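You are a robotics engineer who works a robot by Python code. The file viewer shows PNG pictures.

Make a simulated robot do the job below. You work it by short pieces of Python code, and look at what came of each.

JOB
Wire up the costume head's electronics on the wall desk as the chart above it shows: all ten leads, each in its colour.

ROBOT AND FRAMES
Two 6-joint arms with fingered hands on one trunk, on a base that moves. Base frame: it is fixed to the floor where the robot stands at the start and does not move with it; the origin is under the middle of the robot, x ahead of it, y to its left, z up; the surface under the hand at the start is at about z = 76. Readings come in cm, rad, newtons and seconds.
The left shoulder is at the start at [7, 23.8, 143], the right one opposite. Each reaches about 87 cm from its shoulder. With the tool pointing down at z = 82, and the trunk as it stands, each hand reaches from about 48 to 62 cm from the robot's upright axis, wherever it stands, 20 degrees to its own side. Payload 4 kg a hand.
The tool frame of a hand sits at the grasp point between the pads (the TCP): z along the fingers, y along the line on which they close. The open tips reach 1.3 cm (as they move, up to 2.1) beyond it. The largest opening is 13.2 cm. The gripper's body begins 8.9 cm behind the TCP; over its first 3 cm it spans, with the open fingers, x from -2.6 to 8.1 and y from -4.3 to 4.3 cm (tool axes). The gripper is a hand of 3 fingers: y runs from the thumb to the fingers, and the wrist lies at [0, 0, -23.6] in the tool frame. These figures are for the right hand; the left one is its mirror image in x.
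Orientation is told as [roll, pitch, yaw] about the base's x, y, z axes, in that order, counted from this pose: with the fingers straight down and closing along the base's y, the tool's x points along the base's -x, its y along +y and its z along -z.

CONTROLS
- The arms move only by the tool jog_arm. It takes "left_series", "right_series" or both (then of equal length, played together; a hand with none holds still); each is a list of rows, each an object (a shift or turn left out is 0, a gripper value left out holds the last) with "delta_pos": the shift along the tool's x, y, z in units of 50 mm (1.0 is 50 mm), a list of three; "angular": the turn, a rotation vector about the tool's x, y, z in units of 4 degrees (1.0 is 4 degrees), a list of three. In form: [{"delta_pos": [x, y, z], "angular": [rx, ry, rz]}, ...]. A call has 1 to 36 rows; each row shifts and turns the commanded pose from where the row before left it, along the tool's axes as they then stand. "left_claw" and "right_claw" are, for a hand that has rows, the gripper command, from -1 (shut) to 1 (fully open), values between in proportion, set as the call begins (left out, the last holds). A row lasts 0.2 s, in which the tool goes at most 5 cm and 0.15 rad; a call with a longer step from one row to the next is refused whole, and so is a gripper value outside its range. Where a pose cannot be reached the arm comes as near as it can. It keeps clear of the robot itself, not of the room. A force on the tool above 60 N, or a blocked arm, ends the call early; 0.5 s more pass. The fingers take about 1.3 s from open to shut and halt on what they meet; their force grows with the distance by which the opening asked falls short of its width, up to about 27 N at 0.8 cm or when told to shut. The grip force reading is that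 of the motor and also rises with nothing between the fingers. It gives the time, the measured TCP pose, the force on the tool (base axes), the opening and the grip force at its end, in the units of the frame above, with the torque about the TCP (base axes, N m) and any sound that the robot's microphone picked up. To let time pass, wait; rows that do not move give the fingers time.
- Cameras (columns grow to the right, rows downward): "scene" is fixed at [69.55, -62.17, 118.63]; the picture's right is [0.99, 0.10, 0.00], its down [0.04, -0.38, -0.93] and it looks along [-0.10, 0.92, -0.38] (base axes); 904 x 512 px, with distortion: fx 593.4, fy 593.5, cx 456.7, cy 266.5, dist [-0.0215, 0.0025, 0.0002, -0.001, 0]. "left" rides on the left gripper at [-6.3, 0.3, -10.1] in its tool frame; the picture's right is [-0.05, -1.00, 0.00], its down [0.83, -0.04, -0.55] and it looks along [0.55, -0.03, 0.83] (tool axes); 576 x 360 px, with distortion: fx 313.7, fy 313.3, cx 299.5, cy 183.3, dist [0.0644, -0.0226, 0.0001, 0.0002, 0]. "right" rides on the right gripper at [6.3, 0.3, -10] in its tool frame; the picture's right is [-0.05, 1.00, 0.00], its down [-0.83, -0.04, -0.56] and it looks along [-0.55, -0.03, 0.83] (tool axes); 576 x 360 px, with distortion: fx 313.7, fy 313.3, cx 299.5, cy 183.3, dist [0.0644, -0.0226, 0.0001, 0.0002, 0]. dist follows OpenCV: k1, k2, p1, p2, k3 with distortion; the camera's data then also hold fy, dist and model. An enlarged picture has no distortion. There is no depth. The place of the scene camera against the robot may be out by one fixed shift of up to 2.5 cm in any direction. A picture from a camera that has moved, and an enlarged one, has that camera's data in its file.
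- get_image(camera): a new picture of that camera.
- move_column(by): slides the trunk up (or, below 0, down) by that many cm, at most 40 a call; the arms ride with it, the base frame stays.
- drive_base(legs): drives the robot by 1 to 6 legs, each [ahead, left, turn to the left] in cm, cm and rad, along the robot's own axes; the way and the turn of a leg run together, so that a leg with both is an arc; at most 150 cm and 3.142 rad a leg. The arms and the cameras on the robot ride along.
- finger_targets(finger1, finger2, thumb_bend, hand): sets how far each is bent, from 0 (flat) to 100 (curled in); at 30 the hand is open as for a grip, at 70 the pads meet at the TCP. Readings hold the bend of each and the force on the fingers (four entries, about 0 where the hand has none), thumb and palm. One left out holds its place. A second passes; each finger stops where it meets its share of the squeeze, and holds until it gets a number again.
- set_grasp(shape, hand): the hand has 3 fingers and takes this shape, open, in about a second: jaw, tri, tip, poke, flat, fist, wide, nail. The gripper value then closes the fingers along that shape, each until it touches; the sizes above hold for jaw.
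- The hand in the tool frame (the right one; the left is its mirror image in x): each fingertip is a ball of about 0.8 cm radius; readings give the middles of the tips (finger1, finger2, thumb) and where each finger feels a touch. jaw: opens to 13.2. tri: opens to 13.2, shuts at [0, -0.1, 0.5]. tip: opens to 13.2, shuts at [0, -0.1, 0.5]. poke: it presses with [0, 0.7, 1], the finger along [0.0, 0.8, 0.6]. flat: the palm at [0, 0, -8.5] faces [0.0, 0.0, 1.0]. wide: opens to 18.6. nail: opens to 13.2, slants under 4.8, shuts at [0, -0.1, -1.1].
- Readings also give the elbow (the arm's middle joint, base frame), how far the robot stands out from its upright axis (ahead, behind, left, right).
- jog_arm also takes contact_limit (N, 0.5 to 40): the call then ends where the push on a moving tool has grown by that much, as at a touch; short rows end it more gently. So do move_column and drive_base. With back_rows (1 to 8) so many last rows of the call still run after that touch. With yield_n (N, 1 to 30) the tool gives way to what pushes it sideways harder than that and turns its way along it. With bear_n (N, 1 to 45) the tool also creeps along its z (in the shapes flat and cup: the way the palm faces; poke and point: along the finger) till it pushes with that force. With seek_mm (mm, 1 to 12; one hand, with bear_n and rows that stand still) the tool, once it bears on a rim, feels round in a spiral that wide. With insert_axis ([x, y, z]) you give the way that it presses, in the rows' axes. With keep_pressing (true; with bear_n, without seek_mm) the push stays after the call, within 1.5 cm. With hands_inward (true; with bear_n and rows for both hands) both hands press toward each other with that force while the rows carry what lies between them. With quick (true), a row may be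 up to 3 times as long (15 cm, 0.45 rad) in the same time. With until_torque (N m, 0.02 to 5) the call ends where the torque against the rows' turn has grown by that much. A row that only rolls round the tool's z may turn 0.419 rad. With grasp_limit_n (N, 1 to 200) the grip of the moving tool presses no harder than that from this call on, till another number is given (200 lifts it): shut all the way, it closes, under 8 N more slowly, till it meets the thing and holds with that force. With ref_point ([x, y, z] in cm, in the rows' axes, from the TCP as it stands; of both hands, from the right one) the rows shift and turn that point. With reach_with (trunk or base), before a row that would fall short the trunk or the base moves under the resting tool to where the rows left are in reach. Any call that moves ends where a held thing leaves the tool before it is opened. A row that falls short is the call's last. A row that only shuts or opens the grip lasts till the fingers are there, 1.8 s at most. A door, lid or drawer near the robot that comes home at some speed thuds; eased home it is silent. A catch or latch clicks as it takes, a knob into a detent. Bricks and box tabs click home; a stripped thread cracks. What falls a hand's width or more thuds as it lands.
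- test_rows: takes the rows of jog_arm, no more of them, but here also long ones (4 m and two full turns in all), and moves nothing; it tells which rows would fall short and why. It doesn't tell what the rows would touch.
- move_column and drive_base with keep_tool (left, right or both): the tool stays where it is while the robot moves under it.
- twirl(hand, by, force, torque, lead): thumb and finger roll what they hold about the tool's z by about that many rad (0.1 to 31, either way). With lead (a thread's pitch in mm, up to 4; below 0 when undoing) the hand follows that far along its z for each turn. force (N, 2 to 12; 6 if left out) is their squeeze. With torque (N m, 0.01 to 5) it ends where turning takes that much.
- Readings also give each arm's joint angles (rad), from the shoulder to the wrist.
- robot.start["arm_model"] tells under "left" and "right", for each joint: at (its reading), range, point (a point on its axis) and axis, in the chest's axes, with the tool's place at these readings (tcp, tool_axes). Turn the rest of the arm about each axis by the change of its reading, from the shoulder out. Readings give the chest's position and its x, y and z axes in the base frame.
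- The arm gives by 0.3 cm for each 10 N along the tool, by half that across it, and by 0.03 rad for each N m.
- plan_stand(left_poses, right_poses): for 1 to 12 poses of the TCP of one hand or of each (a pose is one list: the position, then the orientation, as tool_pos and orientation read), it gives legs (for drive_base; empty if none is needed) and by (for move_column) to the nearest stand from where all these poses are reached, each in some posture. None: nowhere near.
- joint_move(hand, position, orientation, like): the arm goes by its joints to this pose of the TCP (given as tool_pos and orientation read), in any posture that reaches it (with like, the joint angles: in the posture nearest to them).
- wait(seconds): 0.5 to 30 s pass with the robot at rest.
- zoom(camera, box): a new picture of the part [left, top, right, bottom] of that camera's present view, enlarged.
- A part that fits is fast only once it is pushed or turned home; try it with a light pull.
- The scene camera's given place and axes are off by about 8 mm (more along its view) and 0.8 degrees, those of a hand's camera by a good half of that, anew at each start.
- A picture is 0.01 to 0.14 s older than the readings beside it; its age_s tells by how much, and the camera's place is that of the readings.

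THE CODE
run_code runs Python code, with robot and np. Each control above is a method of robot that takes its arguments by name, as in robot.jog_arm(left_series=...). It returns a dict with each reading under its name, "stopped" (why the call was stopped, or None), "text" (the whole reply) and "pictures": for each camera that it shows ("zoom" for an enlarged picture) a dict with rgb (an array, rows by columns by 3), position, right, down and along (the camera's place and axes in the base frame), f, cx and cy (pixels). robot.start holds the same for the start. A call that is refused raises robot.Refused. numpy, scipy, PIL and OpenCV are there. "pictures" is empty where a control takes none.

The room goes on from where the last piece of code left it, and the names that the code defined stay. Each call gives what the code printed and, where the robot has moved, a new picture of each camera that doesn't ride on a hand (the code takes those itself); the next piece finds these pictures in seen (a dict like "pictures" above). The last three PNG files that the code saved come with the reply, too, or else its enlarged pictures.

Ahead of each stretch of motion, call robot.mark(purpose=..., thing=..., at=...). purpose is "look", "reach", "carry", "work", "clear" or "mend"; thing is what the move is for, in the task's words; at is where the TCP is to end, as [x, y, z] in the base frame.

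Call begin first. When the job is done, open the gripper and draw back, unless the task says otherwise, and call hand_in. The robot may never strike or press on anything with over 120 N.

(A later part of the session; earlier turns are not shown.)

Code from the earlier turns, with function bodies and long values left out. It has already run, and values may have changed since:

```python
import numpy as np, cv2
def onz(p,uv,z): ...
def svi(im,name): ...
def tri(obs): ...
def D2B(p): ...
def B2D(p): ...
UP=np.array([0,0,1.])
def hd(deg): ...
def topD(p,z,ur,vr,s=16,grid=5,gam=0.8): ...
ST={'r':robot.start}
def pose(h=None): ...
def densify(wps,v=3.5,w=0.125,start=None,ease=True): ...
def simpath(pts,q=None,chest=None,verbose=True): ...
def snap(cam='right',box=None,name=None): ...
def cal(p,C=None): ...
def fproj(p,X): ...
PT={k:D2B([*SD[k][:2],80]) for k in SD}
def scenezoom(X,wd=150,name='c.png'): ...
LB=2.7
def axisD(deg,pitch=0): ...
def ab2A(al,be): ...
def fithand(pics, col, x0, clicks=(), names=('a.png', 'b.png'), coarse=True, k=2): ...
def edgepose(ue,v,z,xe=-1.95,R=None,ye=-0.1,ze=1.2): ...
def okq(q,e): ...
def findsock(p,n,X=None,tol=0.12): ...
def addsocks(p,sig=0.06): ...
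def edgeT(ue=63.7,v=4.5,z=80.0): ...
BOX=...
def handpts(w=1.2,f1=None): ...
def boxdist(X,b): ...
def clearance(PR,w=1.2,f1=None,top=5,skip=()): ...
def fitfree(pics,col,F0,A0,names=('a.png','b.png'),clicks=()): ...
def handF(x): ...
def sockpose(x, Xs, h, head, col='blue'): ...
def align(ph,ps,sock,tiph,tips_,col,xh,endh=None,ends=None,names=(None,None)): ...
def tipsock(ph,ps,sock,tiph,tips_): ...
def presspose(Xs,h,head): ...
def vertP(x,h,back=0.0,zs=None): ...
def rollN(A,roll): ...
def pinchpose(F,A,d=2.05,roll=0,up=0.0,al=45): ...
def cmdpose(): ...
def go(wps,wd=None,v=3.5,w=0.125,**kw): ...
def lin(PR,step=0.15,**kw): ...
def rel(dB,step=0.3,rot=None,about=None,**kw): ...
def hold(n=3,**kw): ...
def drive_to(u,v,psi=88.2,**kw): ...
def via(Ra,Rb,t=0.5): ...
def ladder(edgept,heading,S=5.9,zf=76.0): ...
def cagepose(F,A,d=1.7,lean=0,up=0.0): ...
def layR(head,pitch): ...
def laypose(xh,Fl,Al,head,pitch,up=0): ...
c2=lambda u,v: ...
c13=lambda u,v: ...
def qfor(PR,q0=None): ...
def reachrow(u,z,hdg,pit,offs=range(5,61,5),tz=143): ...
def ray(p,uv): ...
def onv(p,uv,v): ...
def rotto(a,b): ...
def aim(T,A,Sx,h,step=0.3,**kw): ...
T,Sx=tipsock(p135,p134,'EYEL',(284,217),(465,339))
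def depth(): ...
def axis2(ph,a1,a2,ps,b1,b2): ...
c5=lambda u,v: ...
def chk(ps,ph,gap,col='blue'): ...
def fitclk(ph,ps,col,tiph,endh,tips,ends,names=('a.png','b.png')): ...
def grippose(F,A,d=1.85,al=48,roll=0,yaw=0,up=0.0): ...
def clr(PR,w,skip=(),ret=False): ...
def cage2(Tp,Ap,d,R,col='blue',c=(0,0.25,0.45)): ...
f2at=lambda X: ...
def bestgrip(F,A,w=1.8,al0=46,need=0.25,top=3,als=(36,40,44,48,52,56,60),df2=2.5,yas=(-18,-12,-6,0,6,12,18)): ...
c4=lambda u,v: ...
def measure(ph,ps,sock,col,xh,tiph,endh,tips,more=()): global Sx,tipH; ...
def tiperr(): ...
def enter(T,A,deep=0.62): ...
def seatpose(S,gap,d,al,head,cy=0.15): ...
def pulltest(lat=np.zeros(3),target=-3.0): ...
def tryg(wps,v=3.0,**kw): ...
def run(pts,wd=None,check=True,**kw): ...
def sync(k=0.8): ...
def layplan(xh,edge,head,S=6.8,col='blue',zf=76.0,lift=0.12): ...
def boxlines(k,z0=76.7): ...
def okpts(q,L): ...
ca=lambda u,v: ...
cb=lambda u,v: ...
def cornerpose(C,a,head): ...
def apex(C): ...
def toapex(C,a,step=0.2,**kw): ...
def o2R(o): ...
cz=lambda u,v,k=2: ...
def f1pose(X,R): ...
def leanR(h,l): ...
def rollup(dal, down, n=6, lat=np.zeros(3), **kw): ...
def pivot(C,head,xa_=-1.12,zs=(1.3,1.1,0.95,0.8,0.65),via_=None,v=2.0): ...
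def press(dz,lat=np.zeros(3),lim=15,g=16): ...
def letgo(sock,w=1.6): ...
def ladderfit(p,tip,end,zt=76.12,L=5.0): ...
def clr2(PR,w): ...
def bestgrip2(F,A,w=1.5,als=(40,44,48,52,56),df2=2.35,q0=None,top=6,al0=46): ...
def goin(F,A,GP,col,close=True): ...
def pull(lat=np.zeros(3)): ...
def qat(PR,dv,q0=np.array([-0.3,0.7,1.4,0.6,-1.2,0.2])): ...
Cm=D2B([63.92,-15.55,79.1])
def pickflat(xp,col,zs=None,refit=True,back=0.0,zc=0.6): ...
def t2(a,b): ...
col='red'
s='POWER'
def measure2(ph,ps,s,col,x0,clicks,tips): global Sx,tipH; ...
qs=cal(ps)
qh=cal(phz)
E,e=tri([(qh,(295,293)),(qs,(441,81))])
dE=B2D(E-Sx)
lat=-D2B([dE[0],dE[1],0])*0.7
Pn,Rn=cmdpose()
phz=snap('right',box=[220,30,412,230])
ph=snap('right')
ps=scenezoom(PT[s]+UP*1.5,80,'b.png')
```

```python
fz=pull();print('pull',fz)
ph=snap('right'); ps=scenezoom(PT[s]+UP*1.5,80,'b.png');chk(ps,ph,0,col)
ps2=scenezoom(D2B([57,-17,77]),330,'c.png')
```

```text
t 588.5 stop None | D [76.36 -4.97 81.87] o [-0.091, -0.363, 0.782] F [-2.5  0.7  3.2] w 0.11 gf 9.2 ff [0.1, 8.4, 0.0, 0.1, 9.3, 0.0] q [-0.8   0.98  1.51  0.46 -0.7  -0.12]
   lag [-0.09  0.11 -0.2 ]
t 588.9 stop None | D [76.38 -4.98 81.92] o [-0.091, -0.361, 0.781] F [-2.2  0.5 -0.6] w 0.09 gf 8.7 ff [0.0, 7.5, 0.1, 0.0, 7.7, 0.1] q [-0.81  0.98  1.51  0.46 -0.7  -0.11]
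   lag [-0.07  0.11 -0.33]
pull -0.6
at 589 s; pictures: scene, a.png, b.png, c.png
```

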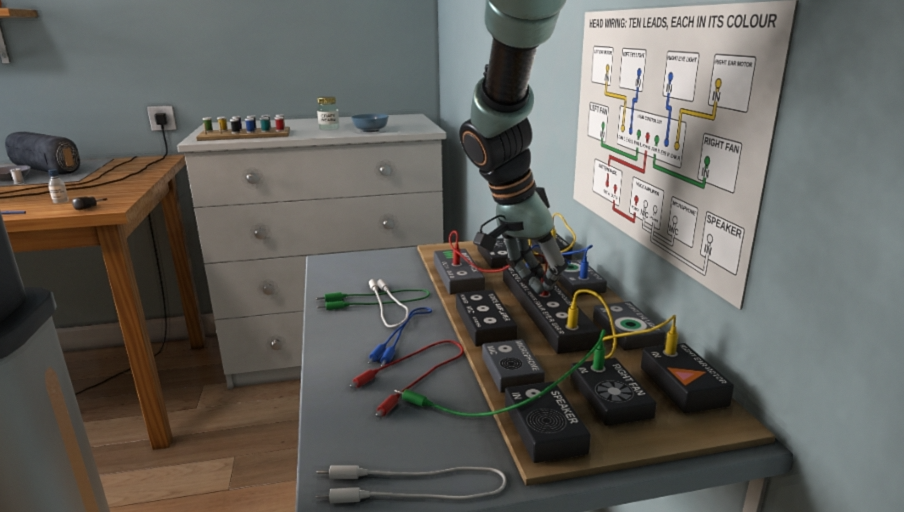

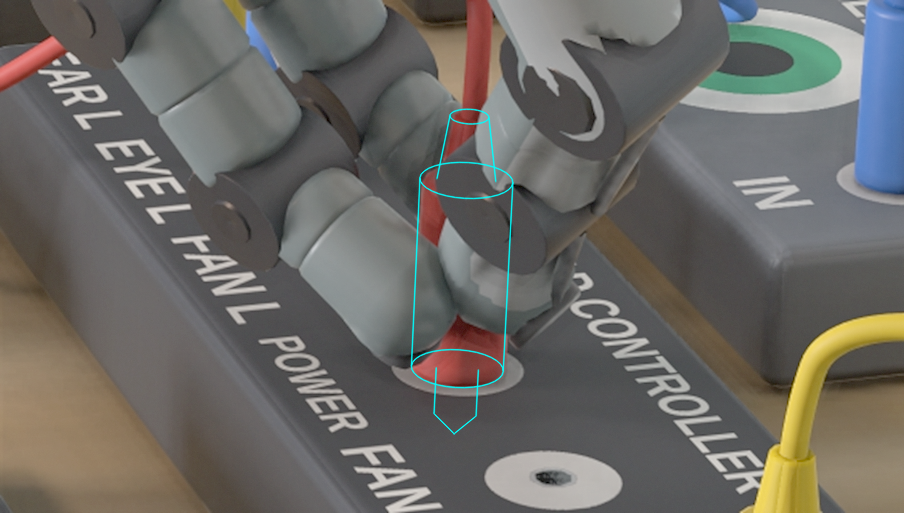

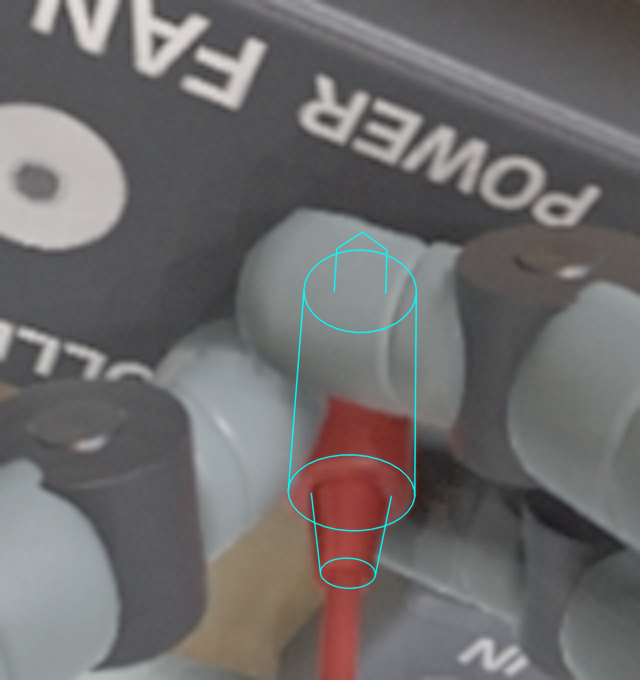

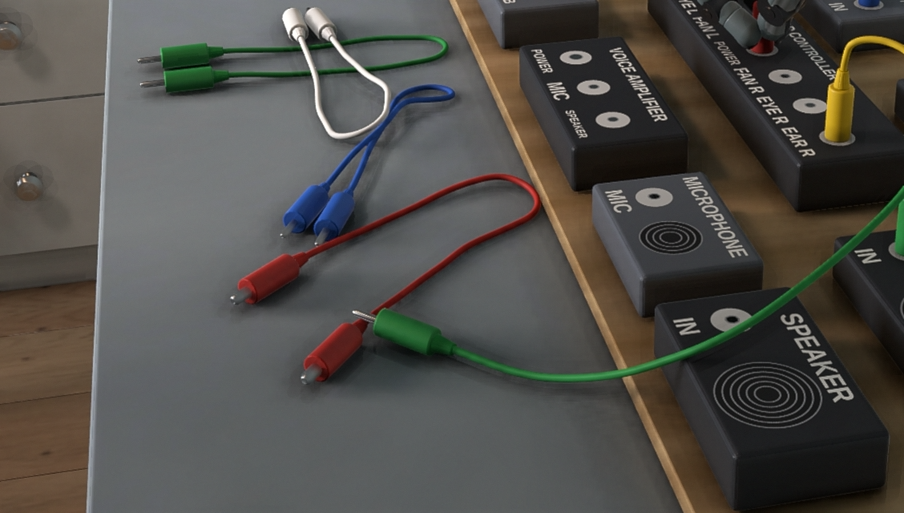

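```python
rel(UP*0.14+D2B([-0.08,0,0]),step=0.2);fz=ST['r']['right_force'][2];print('pull',fz)
ph=snap('right'); ps=scenezoom(PT[s]+UP*1.5,80,'b.png');chk(ps,ph,0,col)
```

```text
t 589.5 stop None | D [76.38 -5.12 82.  ] o [-0.093, -0.361, 0.781] F [-1.4  0.6 -3.4] w 0.1 gf 9.3 ff [0.1, 6.5, 0.0, 0.1, 6.5, 0.1] q [-0.81  0.99  1.52  0.46 -0.7  -0.11]
   lag [ 0.01 -0.04 -0.39]
pull -3.4
at 589 s; pictures: scene, a.png, b.png
```

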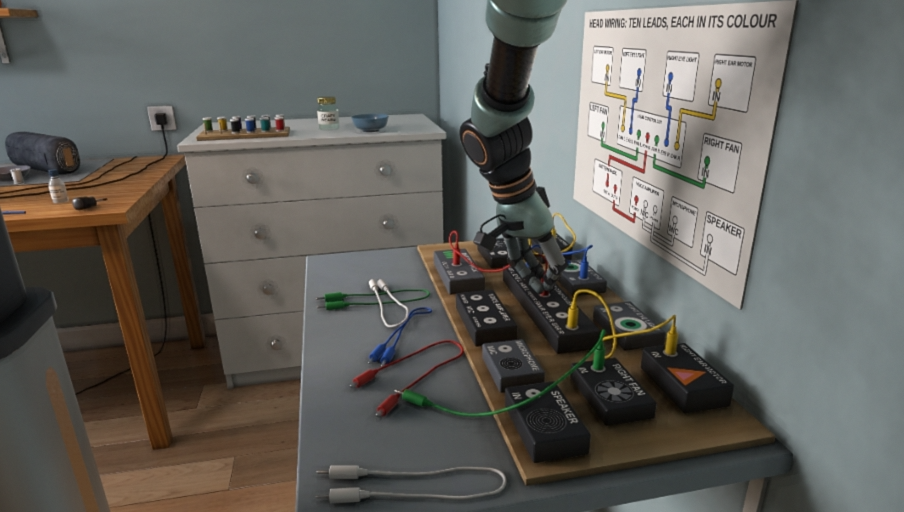

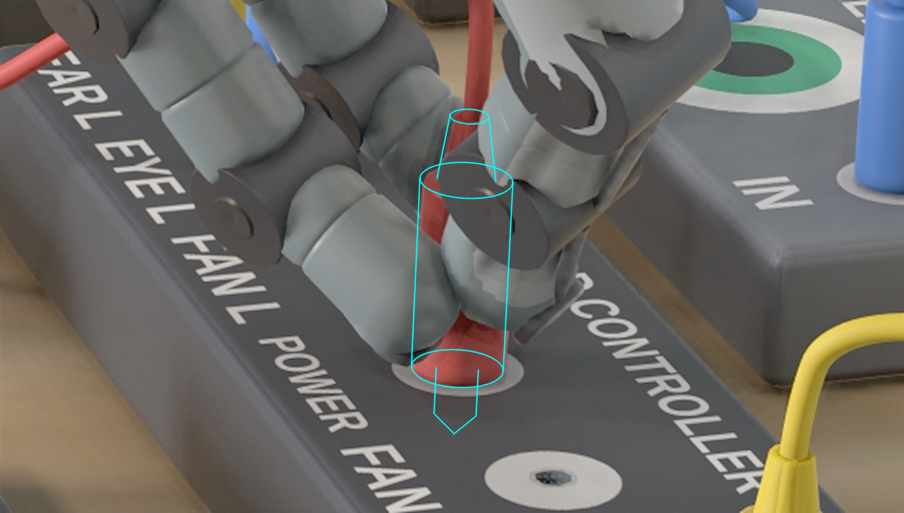

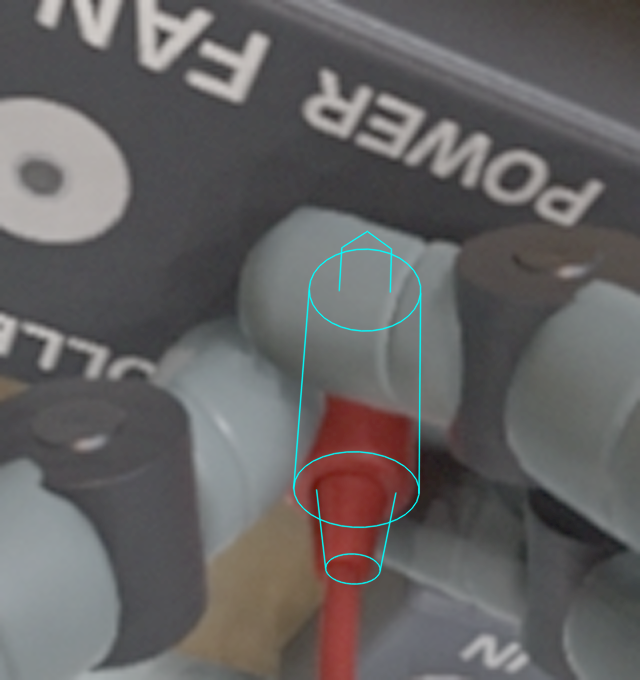

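```python
letgo(s,w=1.7)
q2=cal(ps2);Fp=B2D(onz(q2,(379,320),76.65)[0]);Ep=B2D(onz(q2,(455,351),76.6)[0]);print(Fp,Ep)
hd_=np.degrees(np.arctan2(*(Fp-Ep)[1::-1]))%360;cen=Fp+(Ep-Fp)/np.linalg.norm(Ep-Fp)*1.35;xp=np.array([cen[0],cen[1],hd_]);print(xp)
Pn,Rn=cmdpose()
run([(Pn-Rn[:,2]*t+Rn[:,0]*0.25*t,Rn) for t in (0.5,1.4,2.6)],wd=1.7)
vb=B2D([*ST['r']['robot x, y, heading'][:2],0])[1];dv=-35.2-vb
PRh=vertP(xp+[0,-dv,0],6.5)
robot.mark(purpose='reach',thing='green lead: second plug',at=vertP(xp,0.9)[0].round(1).tolist())
Pn,Rn=cmdpose()
wps=[(D2B([71,-6,86.2]),leanR(190,22)),(D2B([62,-7,85]),leanR(165,10)),PRh]
simpath(densify(wps,3.2,0.125,start=cmdpose()))
tryg(wps,v=3.2,wd=1.9)
ph=snap('right',name='a.png');ps=scenezoom(D2B([72,3,82]),220,'b.png')
```

```text
t 590.5 stop None | D [76.33 -5.23 82.  ] o [-0.093, -0.361, 0.781] F [-0.2  0.2 -0.4] w 1.76 gf 0.0 ff [0.2, 0.1, 0.1, 0.0, 0.0, 0.0] q [-0.82  0.99  1.52  0.46 -0.7  -0.1 ]
   lag [-0.04 -0.15 -0.24]
[ 53.0836532  -20.48864738  76.65      ] [ 55.86708026 -23.43208039  76.6       ]
[ 54.0111438  -21.469455   133.39959749]
t 592.2 stop None | D [74.93 -5.43 84.26] o [-0.093, -0.361, 0.781] F [-0.3 -0.2  0.9] w 1.83 gf 0.1 ff [0.1, 0.1, 0.0, 0.1, 0.0, 0.1] q [-0.95  1.11  1.65  0.42 -0.7   0.11]
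   lag [ 0.05  0.21 -0.04]
sim n 12 err 0.01 marg [0.11 1.2  0.57 2.29 1.01 1.89] maxdq 0.24 min|q5| 0.73 qend [-0.9   0.8   1.94  0.57 -0.96  1.11]
sim n 12 err 0.01 marg [0.11 1.2  0.57 2.29 1.01 1.89] maxdq 0.24 min|q5| 0.73 qend [-0.9   0.8   1.94  0.57 -0.96  1.11]
min clr (np.float64(4.198516898268671), ('f2nail', 'amp'))
t 594.9 stop None | D [54.05 -7.65 82.94] o [0.0, -0.005, -0.504] F [-0.4  0.3  0.1] w 2.01 gf 0.1 ff [0.0, 0.0, 0.0, 0.1, 0.1, 0.1] q [-0.9   0.8   1.95  0.57 -0.97  1.12]
   lag [ 0.02 -0.02 -0.03]
at 595 s; pictures: scene, a.png, b.png
```

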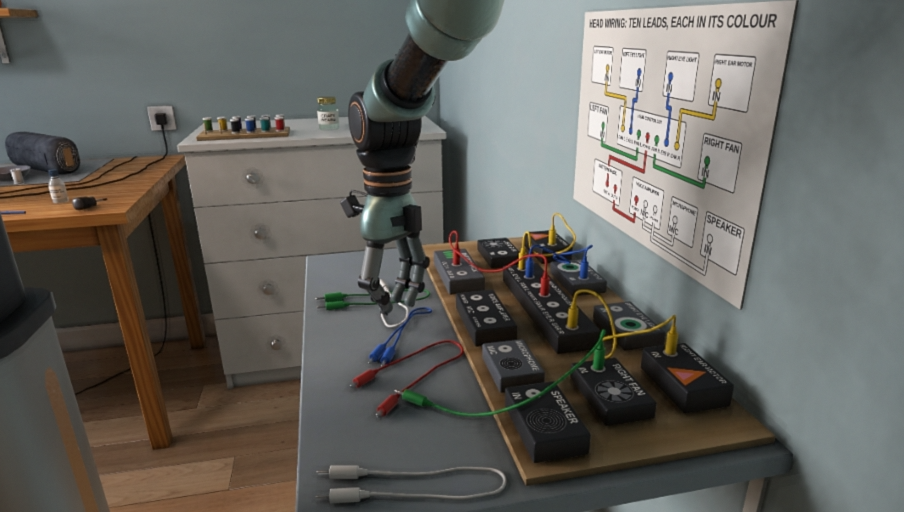

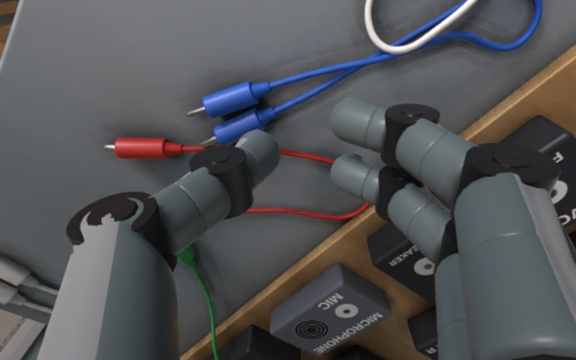

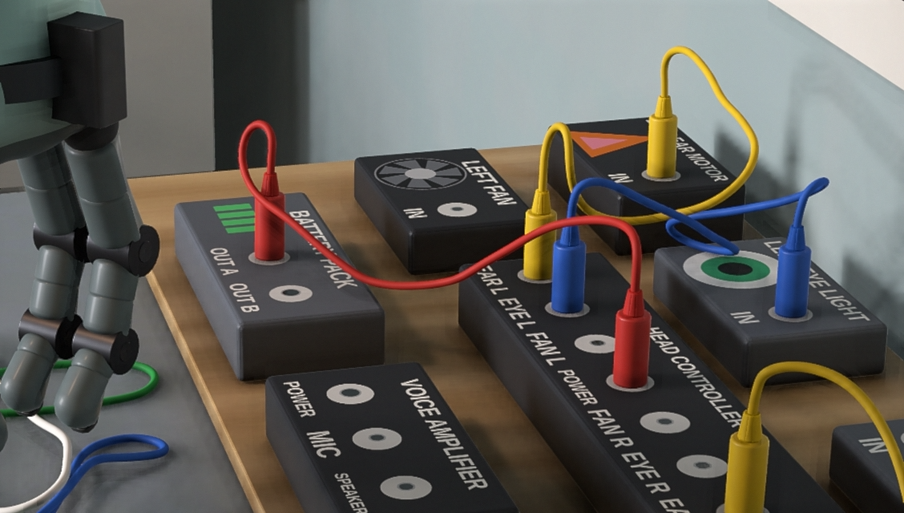

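```python
drive_to(13.3,-35.2)
ph=snap('right');ps=scenezoom(D2B([xp[0],xp[1],76.8]),130,'b.png')
F,A=fitfree([ph,ps],'green',D2B(Fp),axisD(xp[2],0))
svi(topD(cal(ph),76.4,(48,60),(-27,-15),s=55,grid=1),'c.png')
```

```text
base [ 13.2 -35.3   0. ] 88.3
t 596.9 stop None | D [ 54.13 -21.67  82.86] o [0.002, -0.005, -0.504] F [-0.6  0.3  0.6] w 2.01 gf 0.1 ff [0.0, 0.0, 0.1, 0.0, 0.0, 0.0] q [-0.9   0.79  1.95  0.57 -0.97  1.11]
in hand [-0.05 -0.24  6.1  96.33 -7.71] score [np.float64(0.47), np.float64(0.73)] click 0.0
   tip s 1.60 dist 5.81 [-0.3   2.18 -5.38]
   tip s -0.83 dist 5.99 [-0.36  1.94 -5.65]
   tip s 0.91 dist 5.78 [-0.81 -1.4  -5.55]
front [ 53.04 -21.    76.92] heading 140.9 down -6.0
at 597 s; pictures: scene, a.png, b.png, c.png
```

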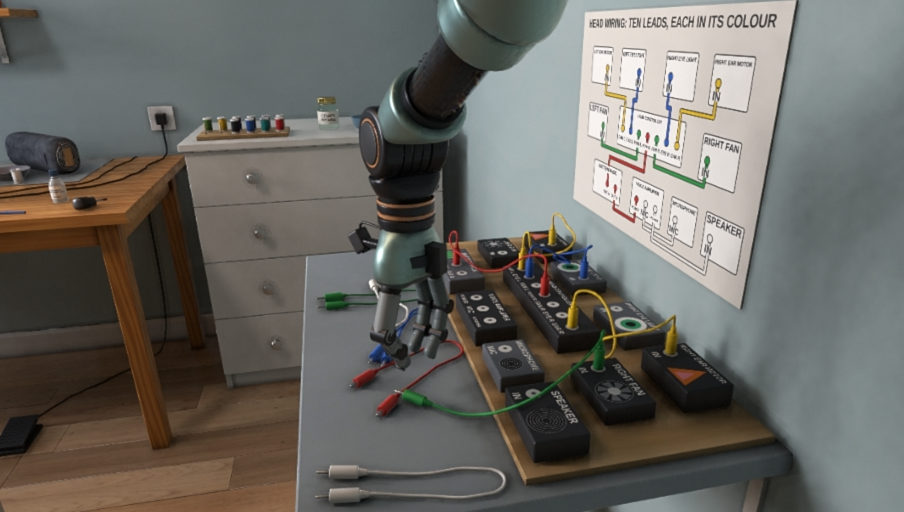

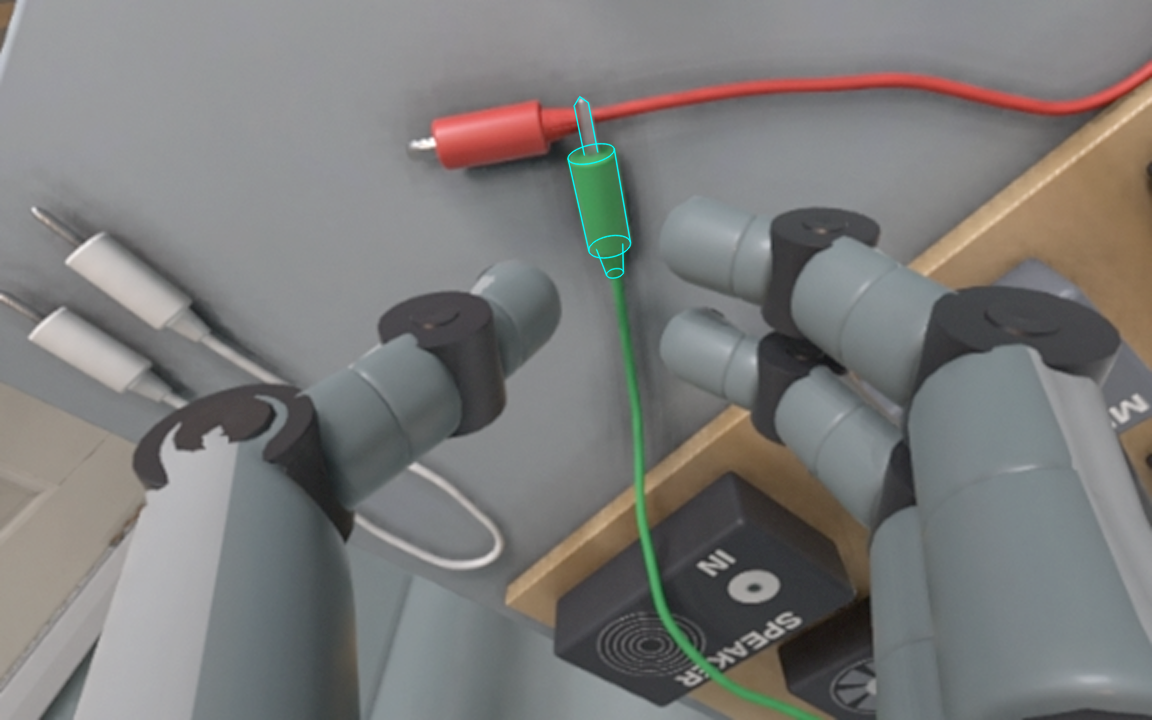

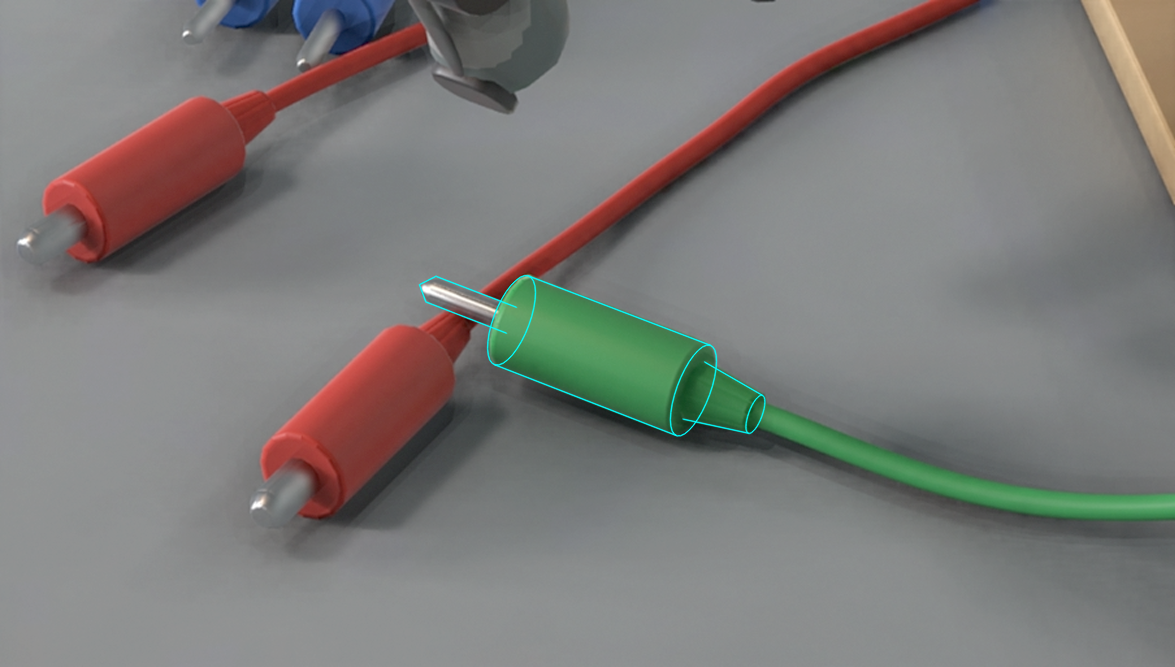

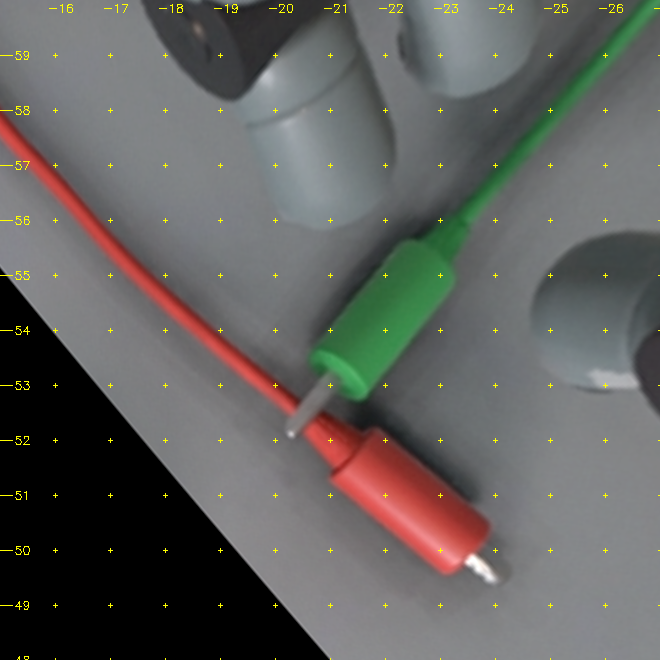

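```python
col='green'
cen=B2D(F-A*LB/2);xp=np.array([cen[0],cen[1],140.9]);print(cen)
pickflat(xp,col,zc=0.78,back=0.05)
Pn,Rn=pose()
robot.mark(purpose='carry',thing='green lead: second plug, to the microphone corner',at=cornerpose(Cm,(-1.05,-0.2,1.7),162)[0].round(1).tolist())
run([(Pn+UP*h+hd(20)*b,Rn) for h,b in ((0.2,0.0),(0.6,0.05),(1.2,0.15),(2.0,0.4),(2.9,0.9),(3.6,1.6),(4.0,2.2))],wd=0,grasp_limit_n=5)
ph=snap('right',box=[200,50,400,200],name='a.png');ps=scenezoom(D2B([64,-21,80]),300,'b.png');print(ST['r']['right_fingertips'])
```

```text
[ 54.08666763 -21.84573352  76.77795235]
t 598.5 stop None | D [ 54.3  -21.77  78.86] o [-0.001, -0.005, -0.363] F [ 0.7 -0.7  0.1] w 2.01 gf 0.1 ff [0.1, 0.0, 0.0, 0.0, 0.0, 0.0] q [-0.8   0.63  1.79  0.53 -0.96  0.81]
   lag [0.16 0.09 0.09]
plug centre [ 54.17 -21.85 141.25] score 0.56
t 600.3 stop stopped in row 5 (right hand): the force on the tool changed by as much as was asked; the commanded pose now lies on the row's line, as far along as the tool got | D [ 54.18 -21.73  77.45] o [-0.005, 0.001, -0.367] F [ 0.6 -0.5  2. ] w 2.07 gf 0.1 ff [0.2, 1.2, 0.0, 0.1, 0.5, 0.0] q [-0.77  0.6   1.73  0.53 -0.94  0.76]
plug in tool [-0.07 -0.1   0.85]
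t 600.8 stop None | D [ 54.18 -21.91  77.53] o [-0.003, 0.001, -0.367] F [0.2 0.9 3.2] w 1.74 gf 0.1 ff [0.0, 2.5, 0.0, 0.0, 0.6, 0.1] q [-0.77  0.6   1.74  0.53 -0.94  0.76]
t 601.5 stop None | D [ 54.19 -21.78  77.54] o [-0.003, 0.003, -0.367] F [0.2 1.2 4.3] w 0.33 gf 4.6 ff [4.1, 0.8, 0.0, 0.0, 2.5, 0.0] q [-0.77  0.6   1.74  0.53 -0.94  0.76]
[[1.19, 1.3, 0.58], [-1.22, 1.14, 0.61], [0.03, -1.35, 0.55]] [[1.14, 1.01, 1.36], [-1.13, 0.56, 0.83], [-0.01, -0.76, 0.94]]
t 603.4 stop None | D [ 56.24 -21.1   81.45] o [-0.005, 0.003, -0.367] F [-0.7  0.1 -0.7] w 0.58 gf 5.0 ff [2.5, 2.9, 0.0, 0.0, 5.5, 0.1] q [-0.86  0.8   1.85  0.64 -0.92  0.89]
   lag [-0.02 -0.07 -0.09]
[[1.16, 1.32, 0.47], [-1.25, 1.17, 0.59], [0.02, -1.27, 0.53]]
at 603 s; pictures: scene, a.png, b.png
```

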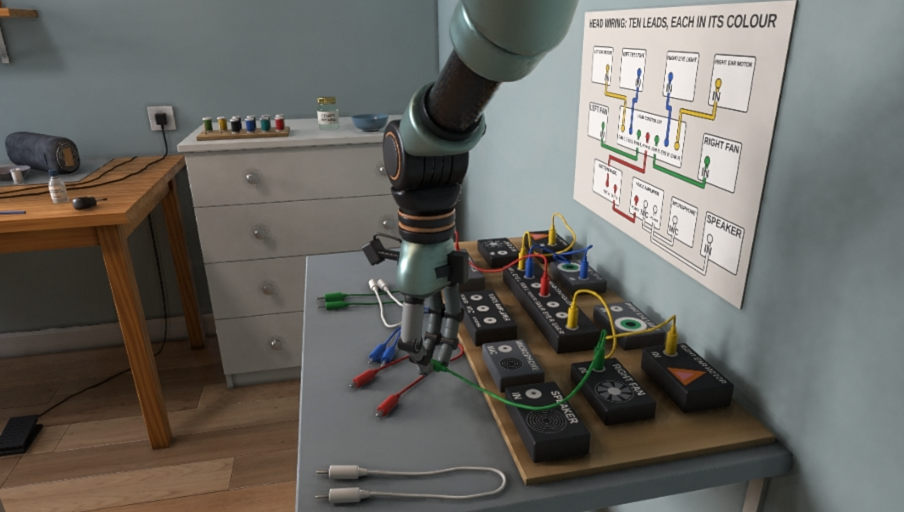

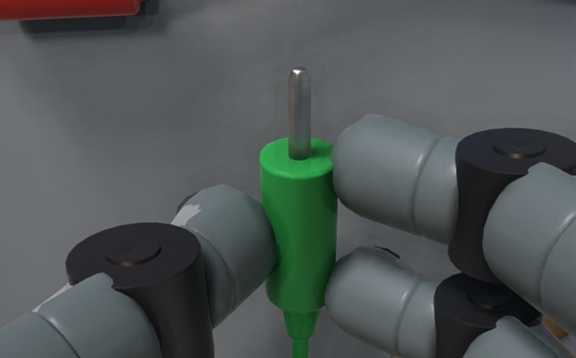

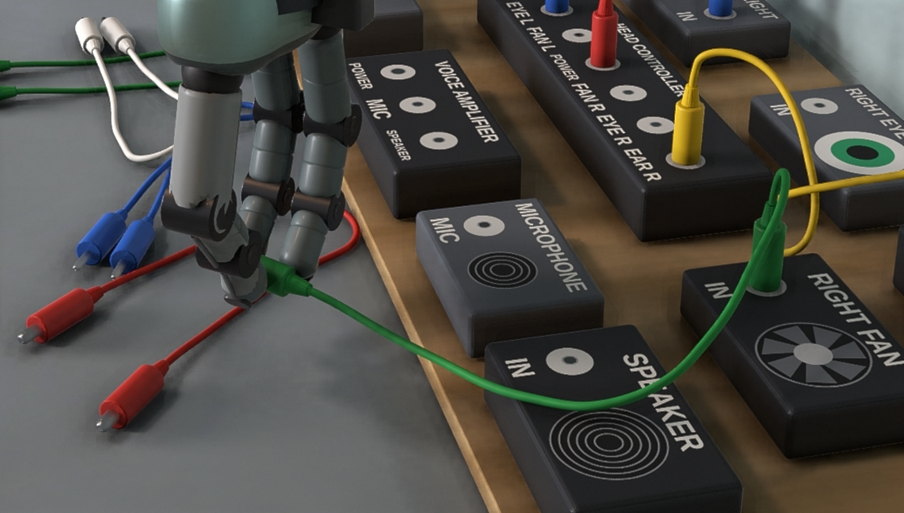

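```python
head=163
PRh=cornerpose(Cm,(-1.05,-0.2,1.7),head)
print(clr(cornerpose(Cm,(-1.05,-0.2,0.42),head),1.2,ret=True))
Pn,Rn=pose()
pivot(Cm,head,xa_=-1.05,zs=(1.4,1.15,0.92,0.72,0.57,0.45),via_=[(D2B([60.5,-17,82.2]),via(Rn,PRh[1],0.7)),(PRh[0]+UP*0.7,PRh[1])])
ph=snap('right',box=[200,30,400,200],name='a.png');ps=scenezoom(pose()[0],130,'b.png')
```

```text
(np.float64(-0.11760347043186392), ('f2_0', 'amp'))
sim n 7 err 0.00 marg [0.32 1.22 0.67 2.03 1.03 2.15] maxdq 0.12 min|q5| 0.94 qend [-0.63  0.84  1.61  0.82 -0.98  0.31]
min clr (np.float64(1.1389482320384525), ('f2_0', 'amp'))
t 605.3 stop None | D [ 62.9  -15.23  80.63] o [0.005, -0.002, 0.022] F [0.3 0.1 0.3] w 0.57 gf 4.9 ff [2.5, 2.9, 0.1, 0.0, 5.4, 0.0] q [-0.64  0.85  1.62  0.82 -0.96  0.3 ]
   lag [-0.07 -0.18 -0.17]
apex [-1.06 -0.02  1.53] [[1.16, 1.32, 0.47], [-1.25, 1.17, 0.59], [0.02, -1.27, 0.53]]
t 607.6 stop None | D [ 63.   -14.92  79.58] o [0.0, -0.004, 0.017] F [-1.8  1.7  0.8] w 0.31 gf 5.0 ff [0.9, 3.2, 0.0, 0.0, 3.9, 0.1] q [-0.6   0.8   1.57  0.8  -0.97  0.26]
   lag [ 0.01  0.08 -0.02]
apex [-1.06 -0.33  0.48] [[1.21, 0.82, 0.41], [-1.22, 0.88, 0.52], [0.03, -0.88, 0.4]] [[0.79, 0.63, 1.27], [-0.86, 0.54, 0.4], [-0.25, -0.58, 0.38]]
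at 608 s; pictures: scene, a.png, b.png
```

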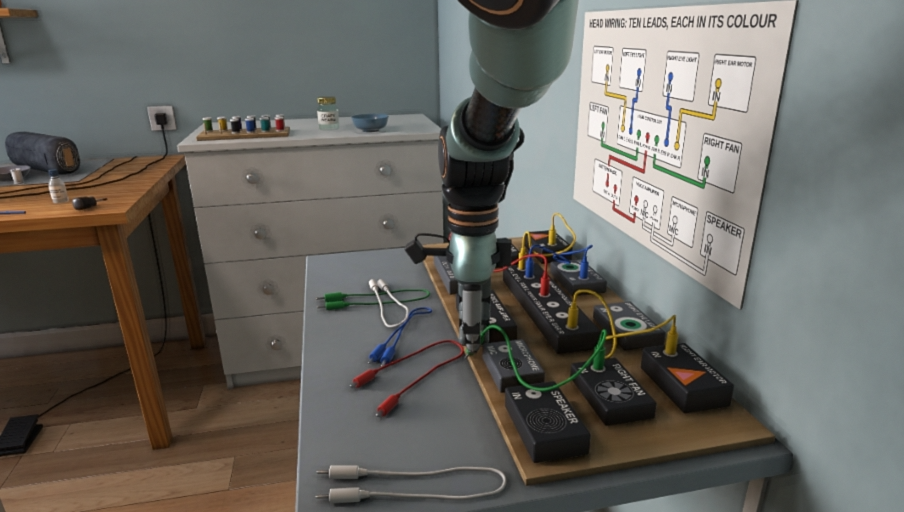

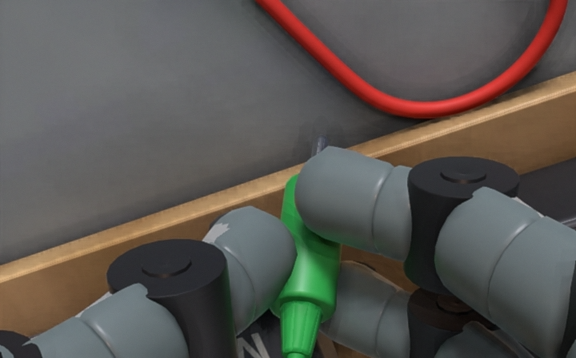

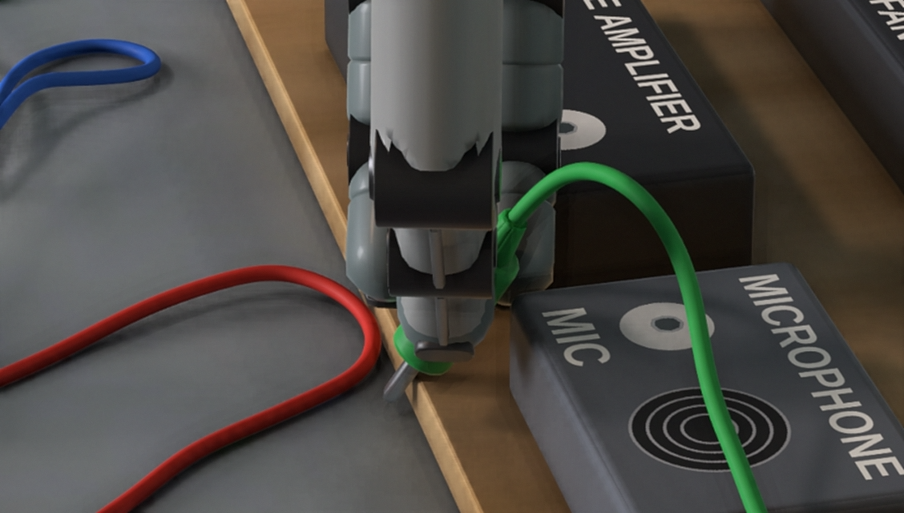

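```python
xh=fithand([ph,ps],col,np.array([-0.1,0.2,1.0,33,8.]),clicks=[(0,'tip',(322,134)),(1,'tip',(387,400)),(0,'end',(297,353)),(1,'end',(513,220))])
s='FANR'
for hh in (-110,-95,-80,-65,-50,-30,-10,10,25,40,55,70):
    PR=sockpose(xh,PT[s],2.3,hh,col);q,e,m=qfor(PR);PR0=sockpose(xh,PT[s],0.0,hh,col)
    dk=BOX.pop('ctl');c=min(clr(PR0,1.6,ret=True),clr(PR,1.2,ret=True),key=lambda a:a[0]);BOX['ctl']=dk
    print(hh,q.round(2),round(e,2),round(m,2),round(c[0],2),c[1])
```

```text
in hand [-0.03  0.2   0.89 29.22  8.01] score [np.float64(0.32), np.float64(0.22)] click 0.069
   tip s 0.27 dist 1.44 [ 1.11  0.58 -0.71]
   tip s -0.80 dist 1.17 [-0.8   0.79  0.32]
   tip s -0.54 dist 1.05 [ 0.32 -1.   -0.02]
-110 [ 0.45  0.67  0.43  0.49 -1.62  0.88] 4.02 0.39 1.39 ('f1_0', 'PPOWER')
-95 [ 0.46  0.65  0.44  0.36 -1.54  0.73] 1.35 0.41 0.93 ('f1_0', 'PPOWER')
-80 [ 0.39  0.63  0.56  0.28 -1.52  0.59] 0.0 0.49 0.26 ('f1_0', 'PPOWER')
-65 [ 0.21  0.63  0.84  0.26 -1.54  0.47] 0.0 0.46 -0.56 ('f1_0', 'PPOWER')
-50 [ 0.07  0.64  1.05  0.23 -1.51  0.33] 0.0 0.49 -1.0 ('f1_0', 'PPOWER')
-30 [-0.11  0.66  1.26  0.2  -1.41  0.14] 0.0 0.6 -0.7 ('f2_1', 'PPOWER')
-10 [-0.28  0.71  1.41  0.19 -1.25 -0.05] 0.0 0.76 -0.97 ('f2_0', 'PPOWER')
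10 [-0.44  0.79  1.5   0.21 -1.02 -0.24] 0.0 0.71 -0.22 ('f2_0', 'PPOWER')
25 [-0.55  0.86  1.53  0.24 -0.83 -0.39] 0.0 0.6 0.35 ('f2_0', 'PPOWER')
40 [-0.64  0.92  1.51  0.29 -0.61 -0.57] 0.0 0.51 0.73 ('f2_0', 'PPOWER')
55 [-0.7   0.98  1.46  0.45 -0.4  -0.87] 0.0 0.45 1.11 ('f2_0', 'PPOWER')
70 [-0.72  1.01  1.38  1.   -0.24 -1.61] 0.0 0.43 1.55 ('f2_0', 'PPOWER')
at 608 s; pictures: a.png, b.png
```

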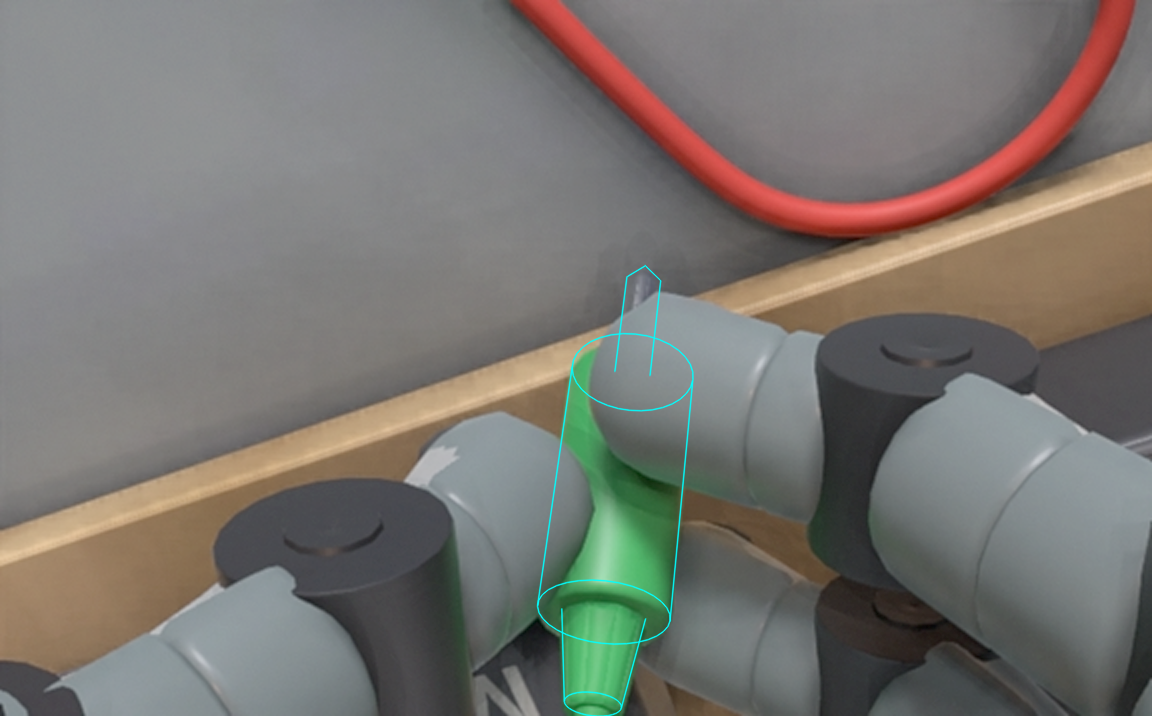

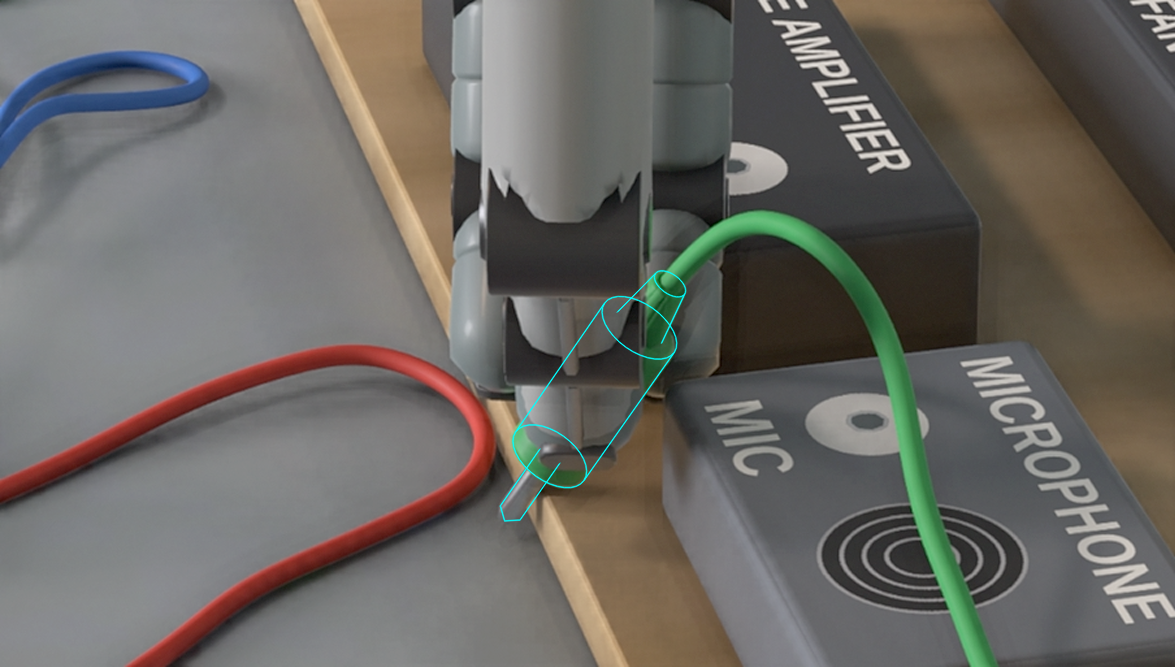

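```python
head=36
xg=xh.copy();xg[4]=6
PRs=sockpose(xg,PT[s],2.4,head,col)
robot.mark(purpose='carry',thing='green lead: second plug, to controller FAN R',at=sockpose(xg,PT[s],0,head,col)[0].round(1).tolist())
Pn,Rn=cmdpose()
tryg([(Pn+UP*1.6+Rn[:,0]*0.35,Rn),(D2B([63.2,-14.3,84.3]),via(Rn,PRs[1],0.3)),(D2B([68.5,-11,85.0]),via(Rn,PRs[1],0.85)),(PRs[0]+D2B([-2,-0.8,0.5]),PRs[1]),PRs],v=2.4,wd=0,grasp_limit_n=5)
print(ST['r']['right_fingertips'])
ph=snap('right',box=[220,30,412,230],name='a.png'); ps=scenezoom(PT[s]+UP*2.5,120,'b.png')
```

```text
sim n 14 err 0.00 marg [0.43 1.24 0.68 2.05 0.98 2.55] maxdq 0.09 min|q5| 0.67 qend [-0.62  0.91  1.52  0.29 -0.67 -0.45]
min clr (np.float64(1.6147066631214184), ('f2_0', 'PPOWER'))
t 610.9 stop None | D [76.34 -8.22 84.26] o [-0.117, -0.504, 1.184] F [ 0.5 -0.4 -0.5] w 0.3 gf 4.9 ff [0.3, 3.5, 0.0, 0.0, 3.5, 0.0] q [-0.63  0.92  1.52  0.3  -0.66 -0.45]
   lag [0.1  0.11 0.05]
[[1.17, 0.73, 0.42], [-1.22, 0.88, 0.52], [0.03, -0.88, 0.4]]
at 611 s; pictures: scene, a.png, b.png
```

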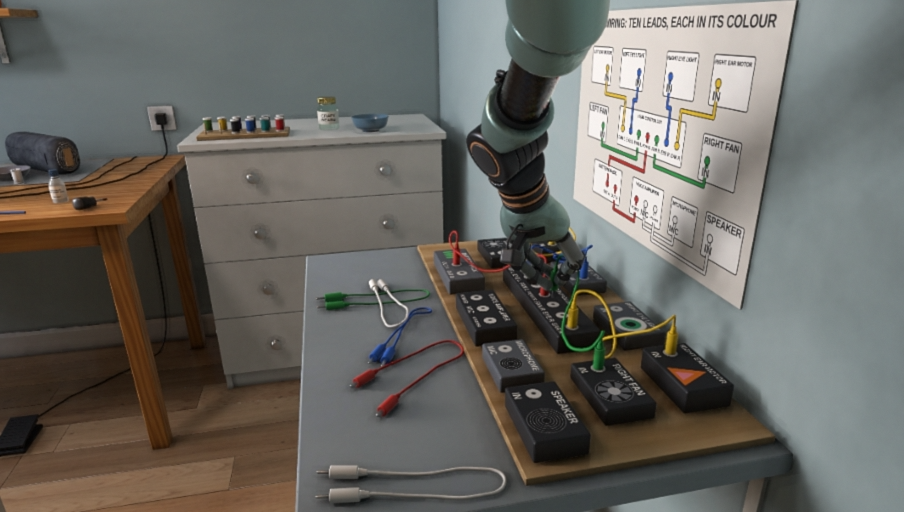

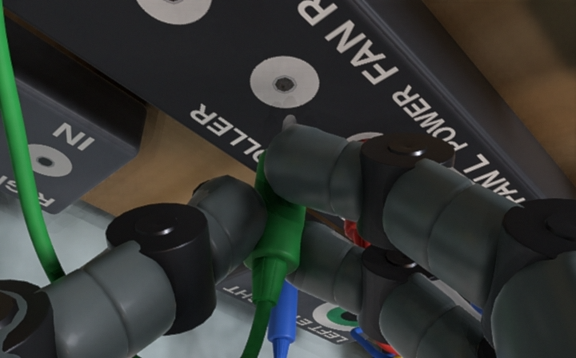

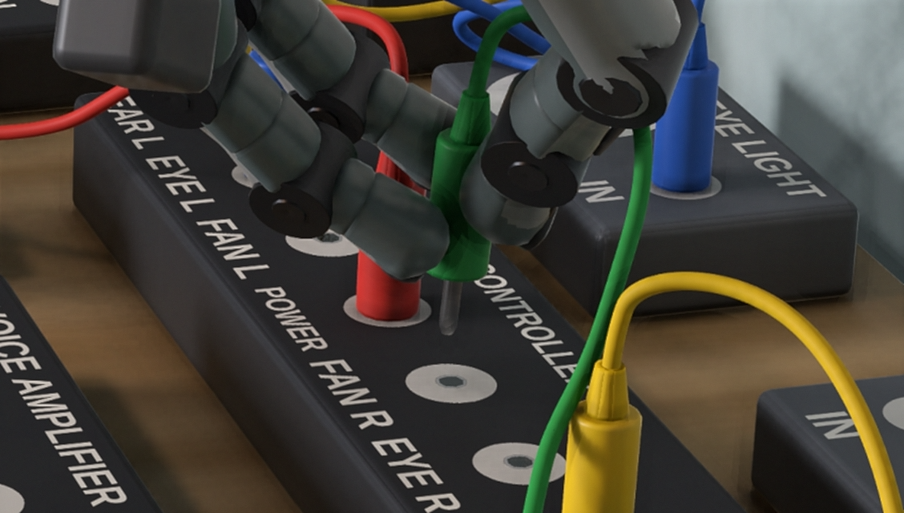

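```python
T,A,xh=measure(ph,ps,s,col,xg,(291,115),(266,303),(447,335),more=[(1,'end',(475,95))])
robot.mark(purpose='work',thing='green plug into controller FAN R',at=sockpose(xh,Sx,0,head,col)[0].round(1).tolist())
d=enter(T,A)
ph=snap('right'); ps=scenezoom(PT[s]+UP*1.5,80,'b.png');chk(ps,ph,1.4-d,col);print(ST['r']['right_fingertips'],ST['r'].get('right_touch'))
```

```text
tip-socket [-0.01  0.3   0.87] [[284.0, 83.0], [450.7, 382.8]]
in hand [-0.23  0.27  1.09 30.49  8.74] score [np.float64(0.25), np.float64(0.28)] click 0.119
   tip s 0.21 dist 1.61 [ 1.3   0.43 -0.84]
   tip s -0.89 dist 0.94 [-0.54  0.75  0.19]
   tip s -0.63 dist 1.21 [ 0.58 -1.05 -0.15]
axis [-0.054  0.016 -0.998] sock-PT [ 0.12  0.18 -0.09]
t 611.9 stop None | D [76.13 -8.45 83.66] o [-0.182, -0.531, 1.217] F [ 0.6 -0.7 -0.3] w 0.3 gf 4.9 ff [0.2, 3.5, 0.0, 0.0, 3.5, 0.0] q [-0.61  0.86  1.52  0.18 -0.72 -0.43]
   lag [ 0.04  0.06 -0.1 ]
   tip rel socket [0.02 0.01 0.28]
t 613.6 stop None | D [76.09 -8.49 82.94] o [-0.184, -0.531, 1.218] F [0.7 1.1 1.6] w 0.3 gf 5.3 ff [0.1, 3.9, 0.1, 0.1, 3.8, 0.0] q [-0.58  0.83  1.49  0.16 -0.7  -0.46]
   lag [-0.02 -0.    0.13]
   tip rel socket [-0.02 -0.03 -0.44]
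[[1.17, 0.73, 0.42], [-1.22, 0.88, 0.52], [0.03, -0.88, 0.4]] [None, [-0.93, 0.61, 0.46], [-0.21, -0.45, 0.48]]
at 614 s; pictures: scene, a.png, b.png
```

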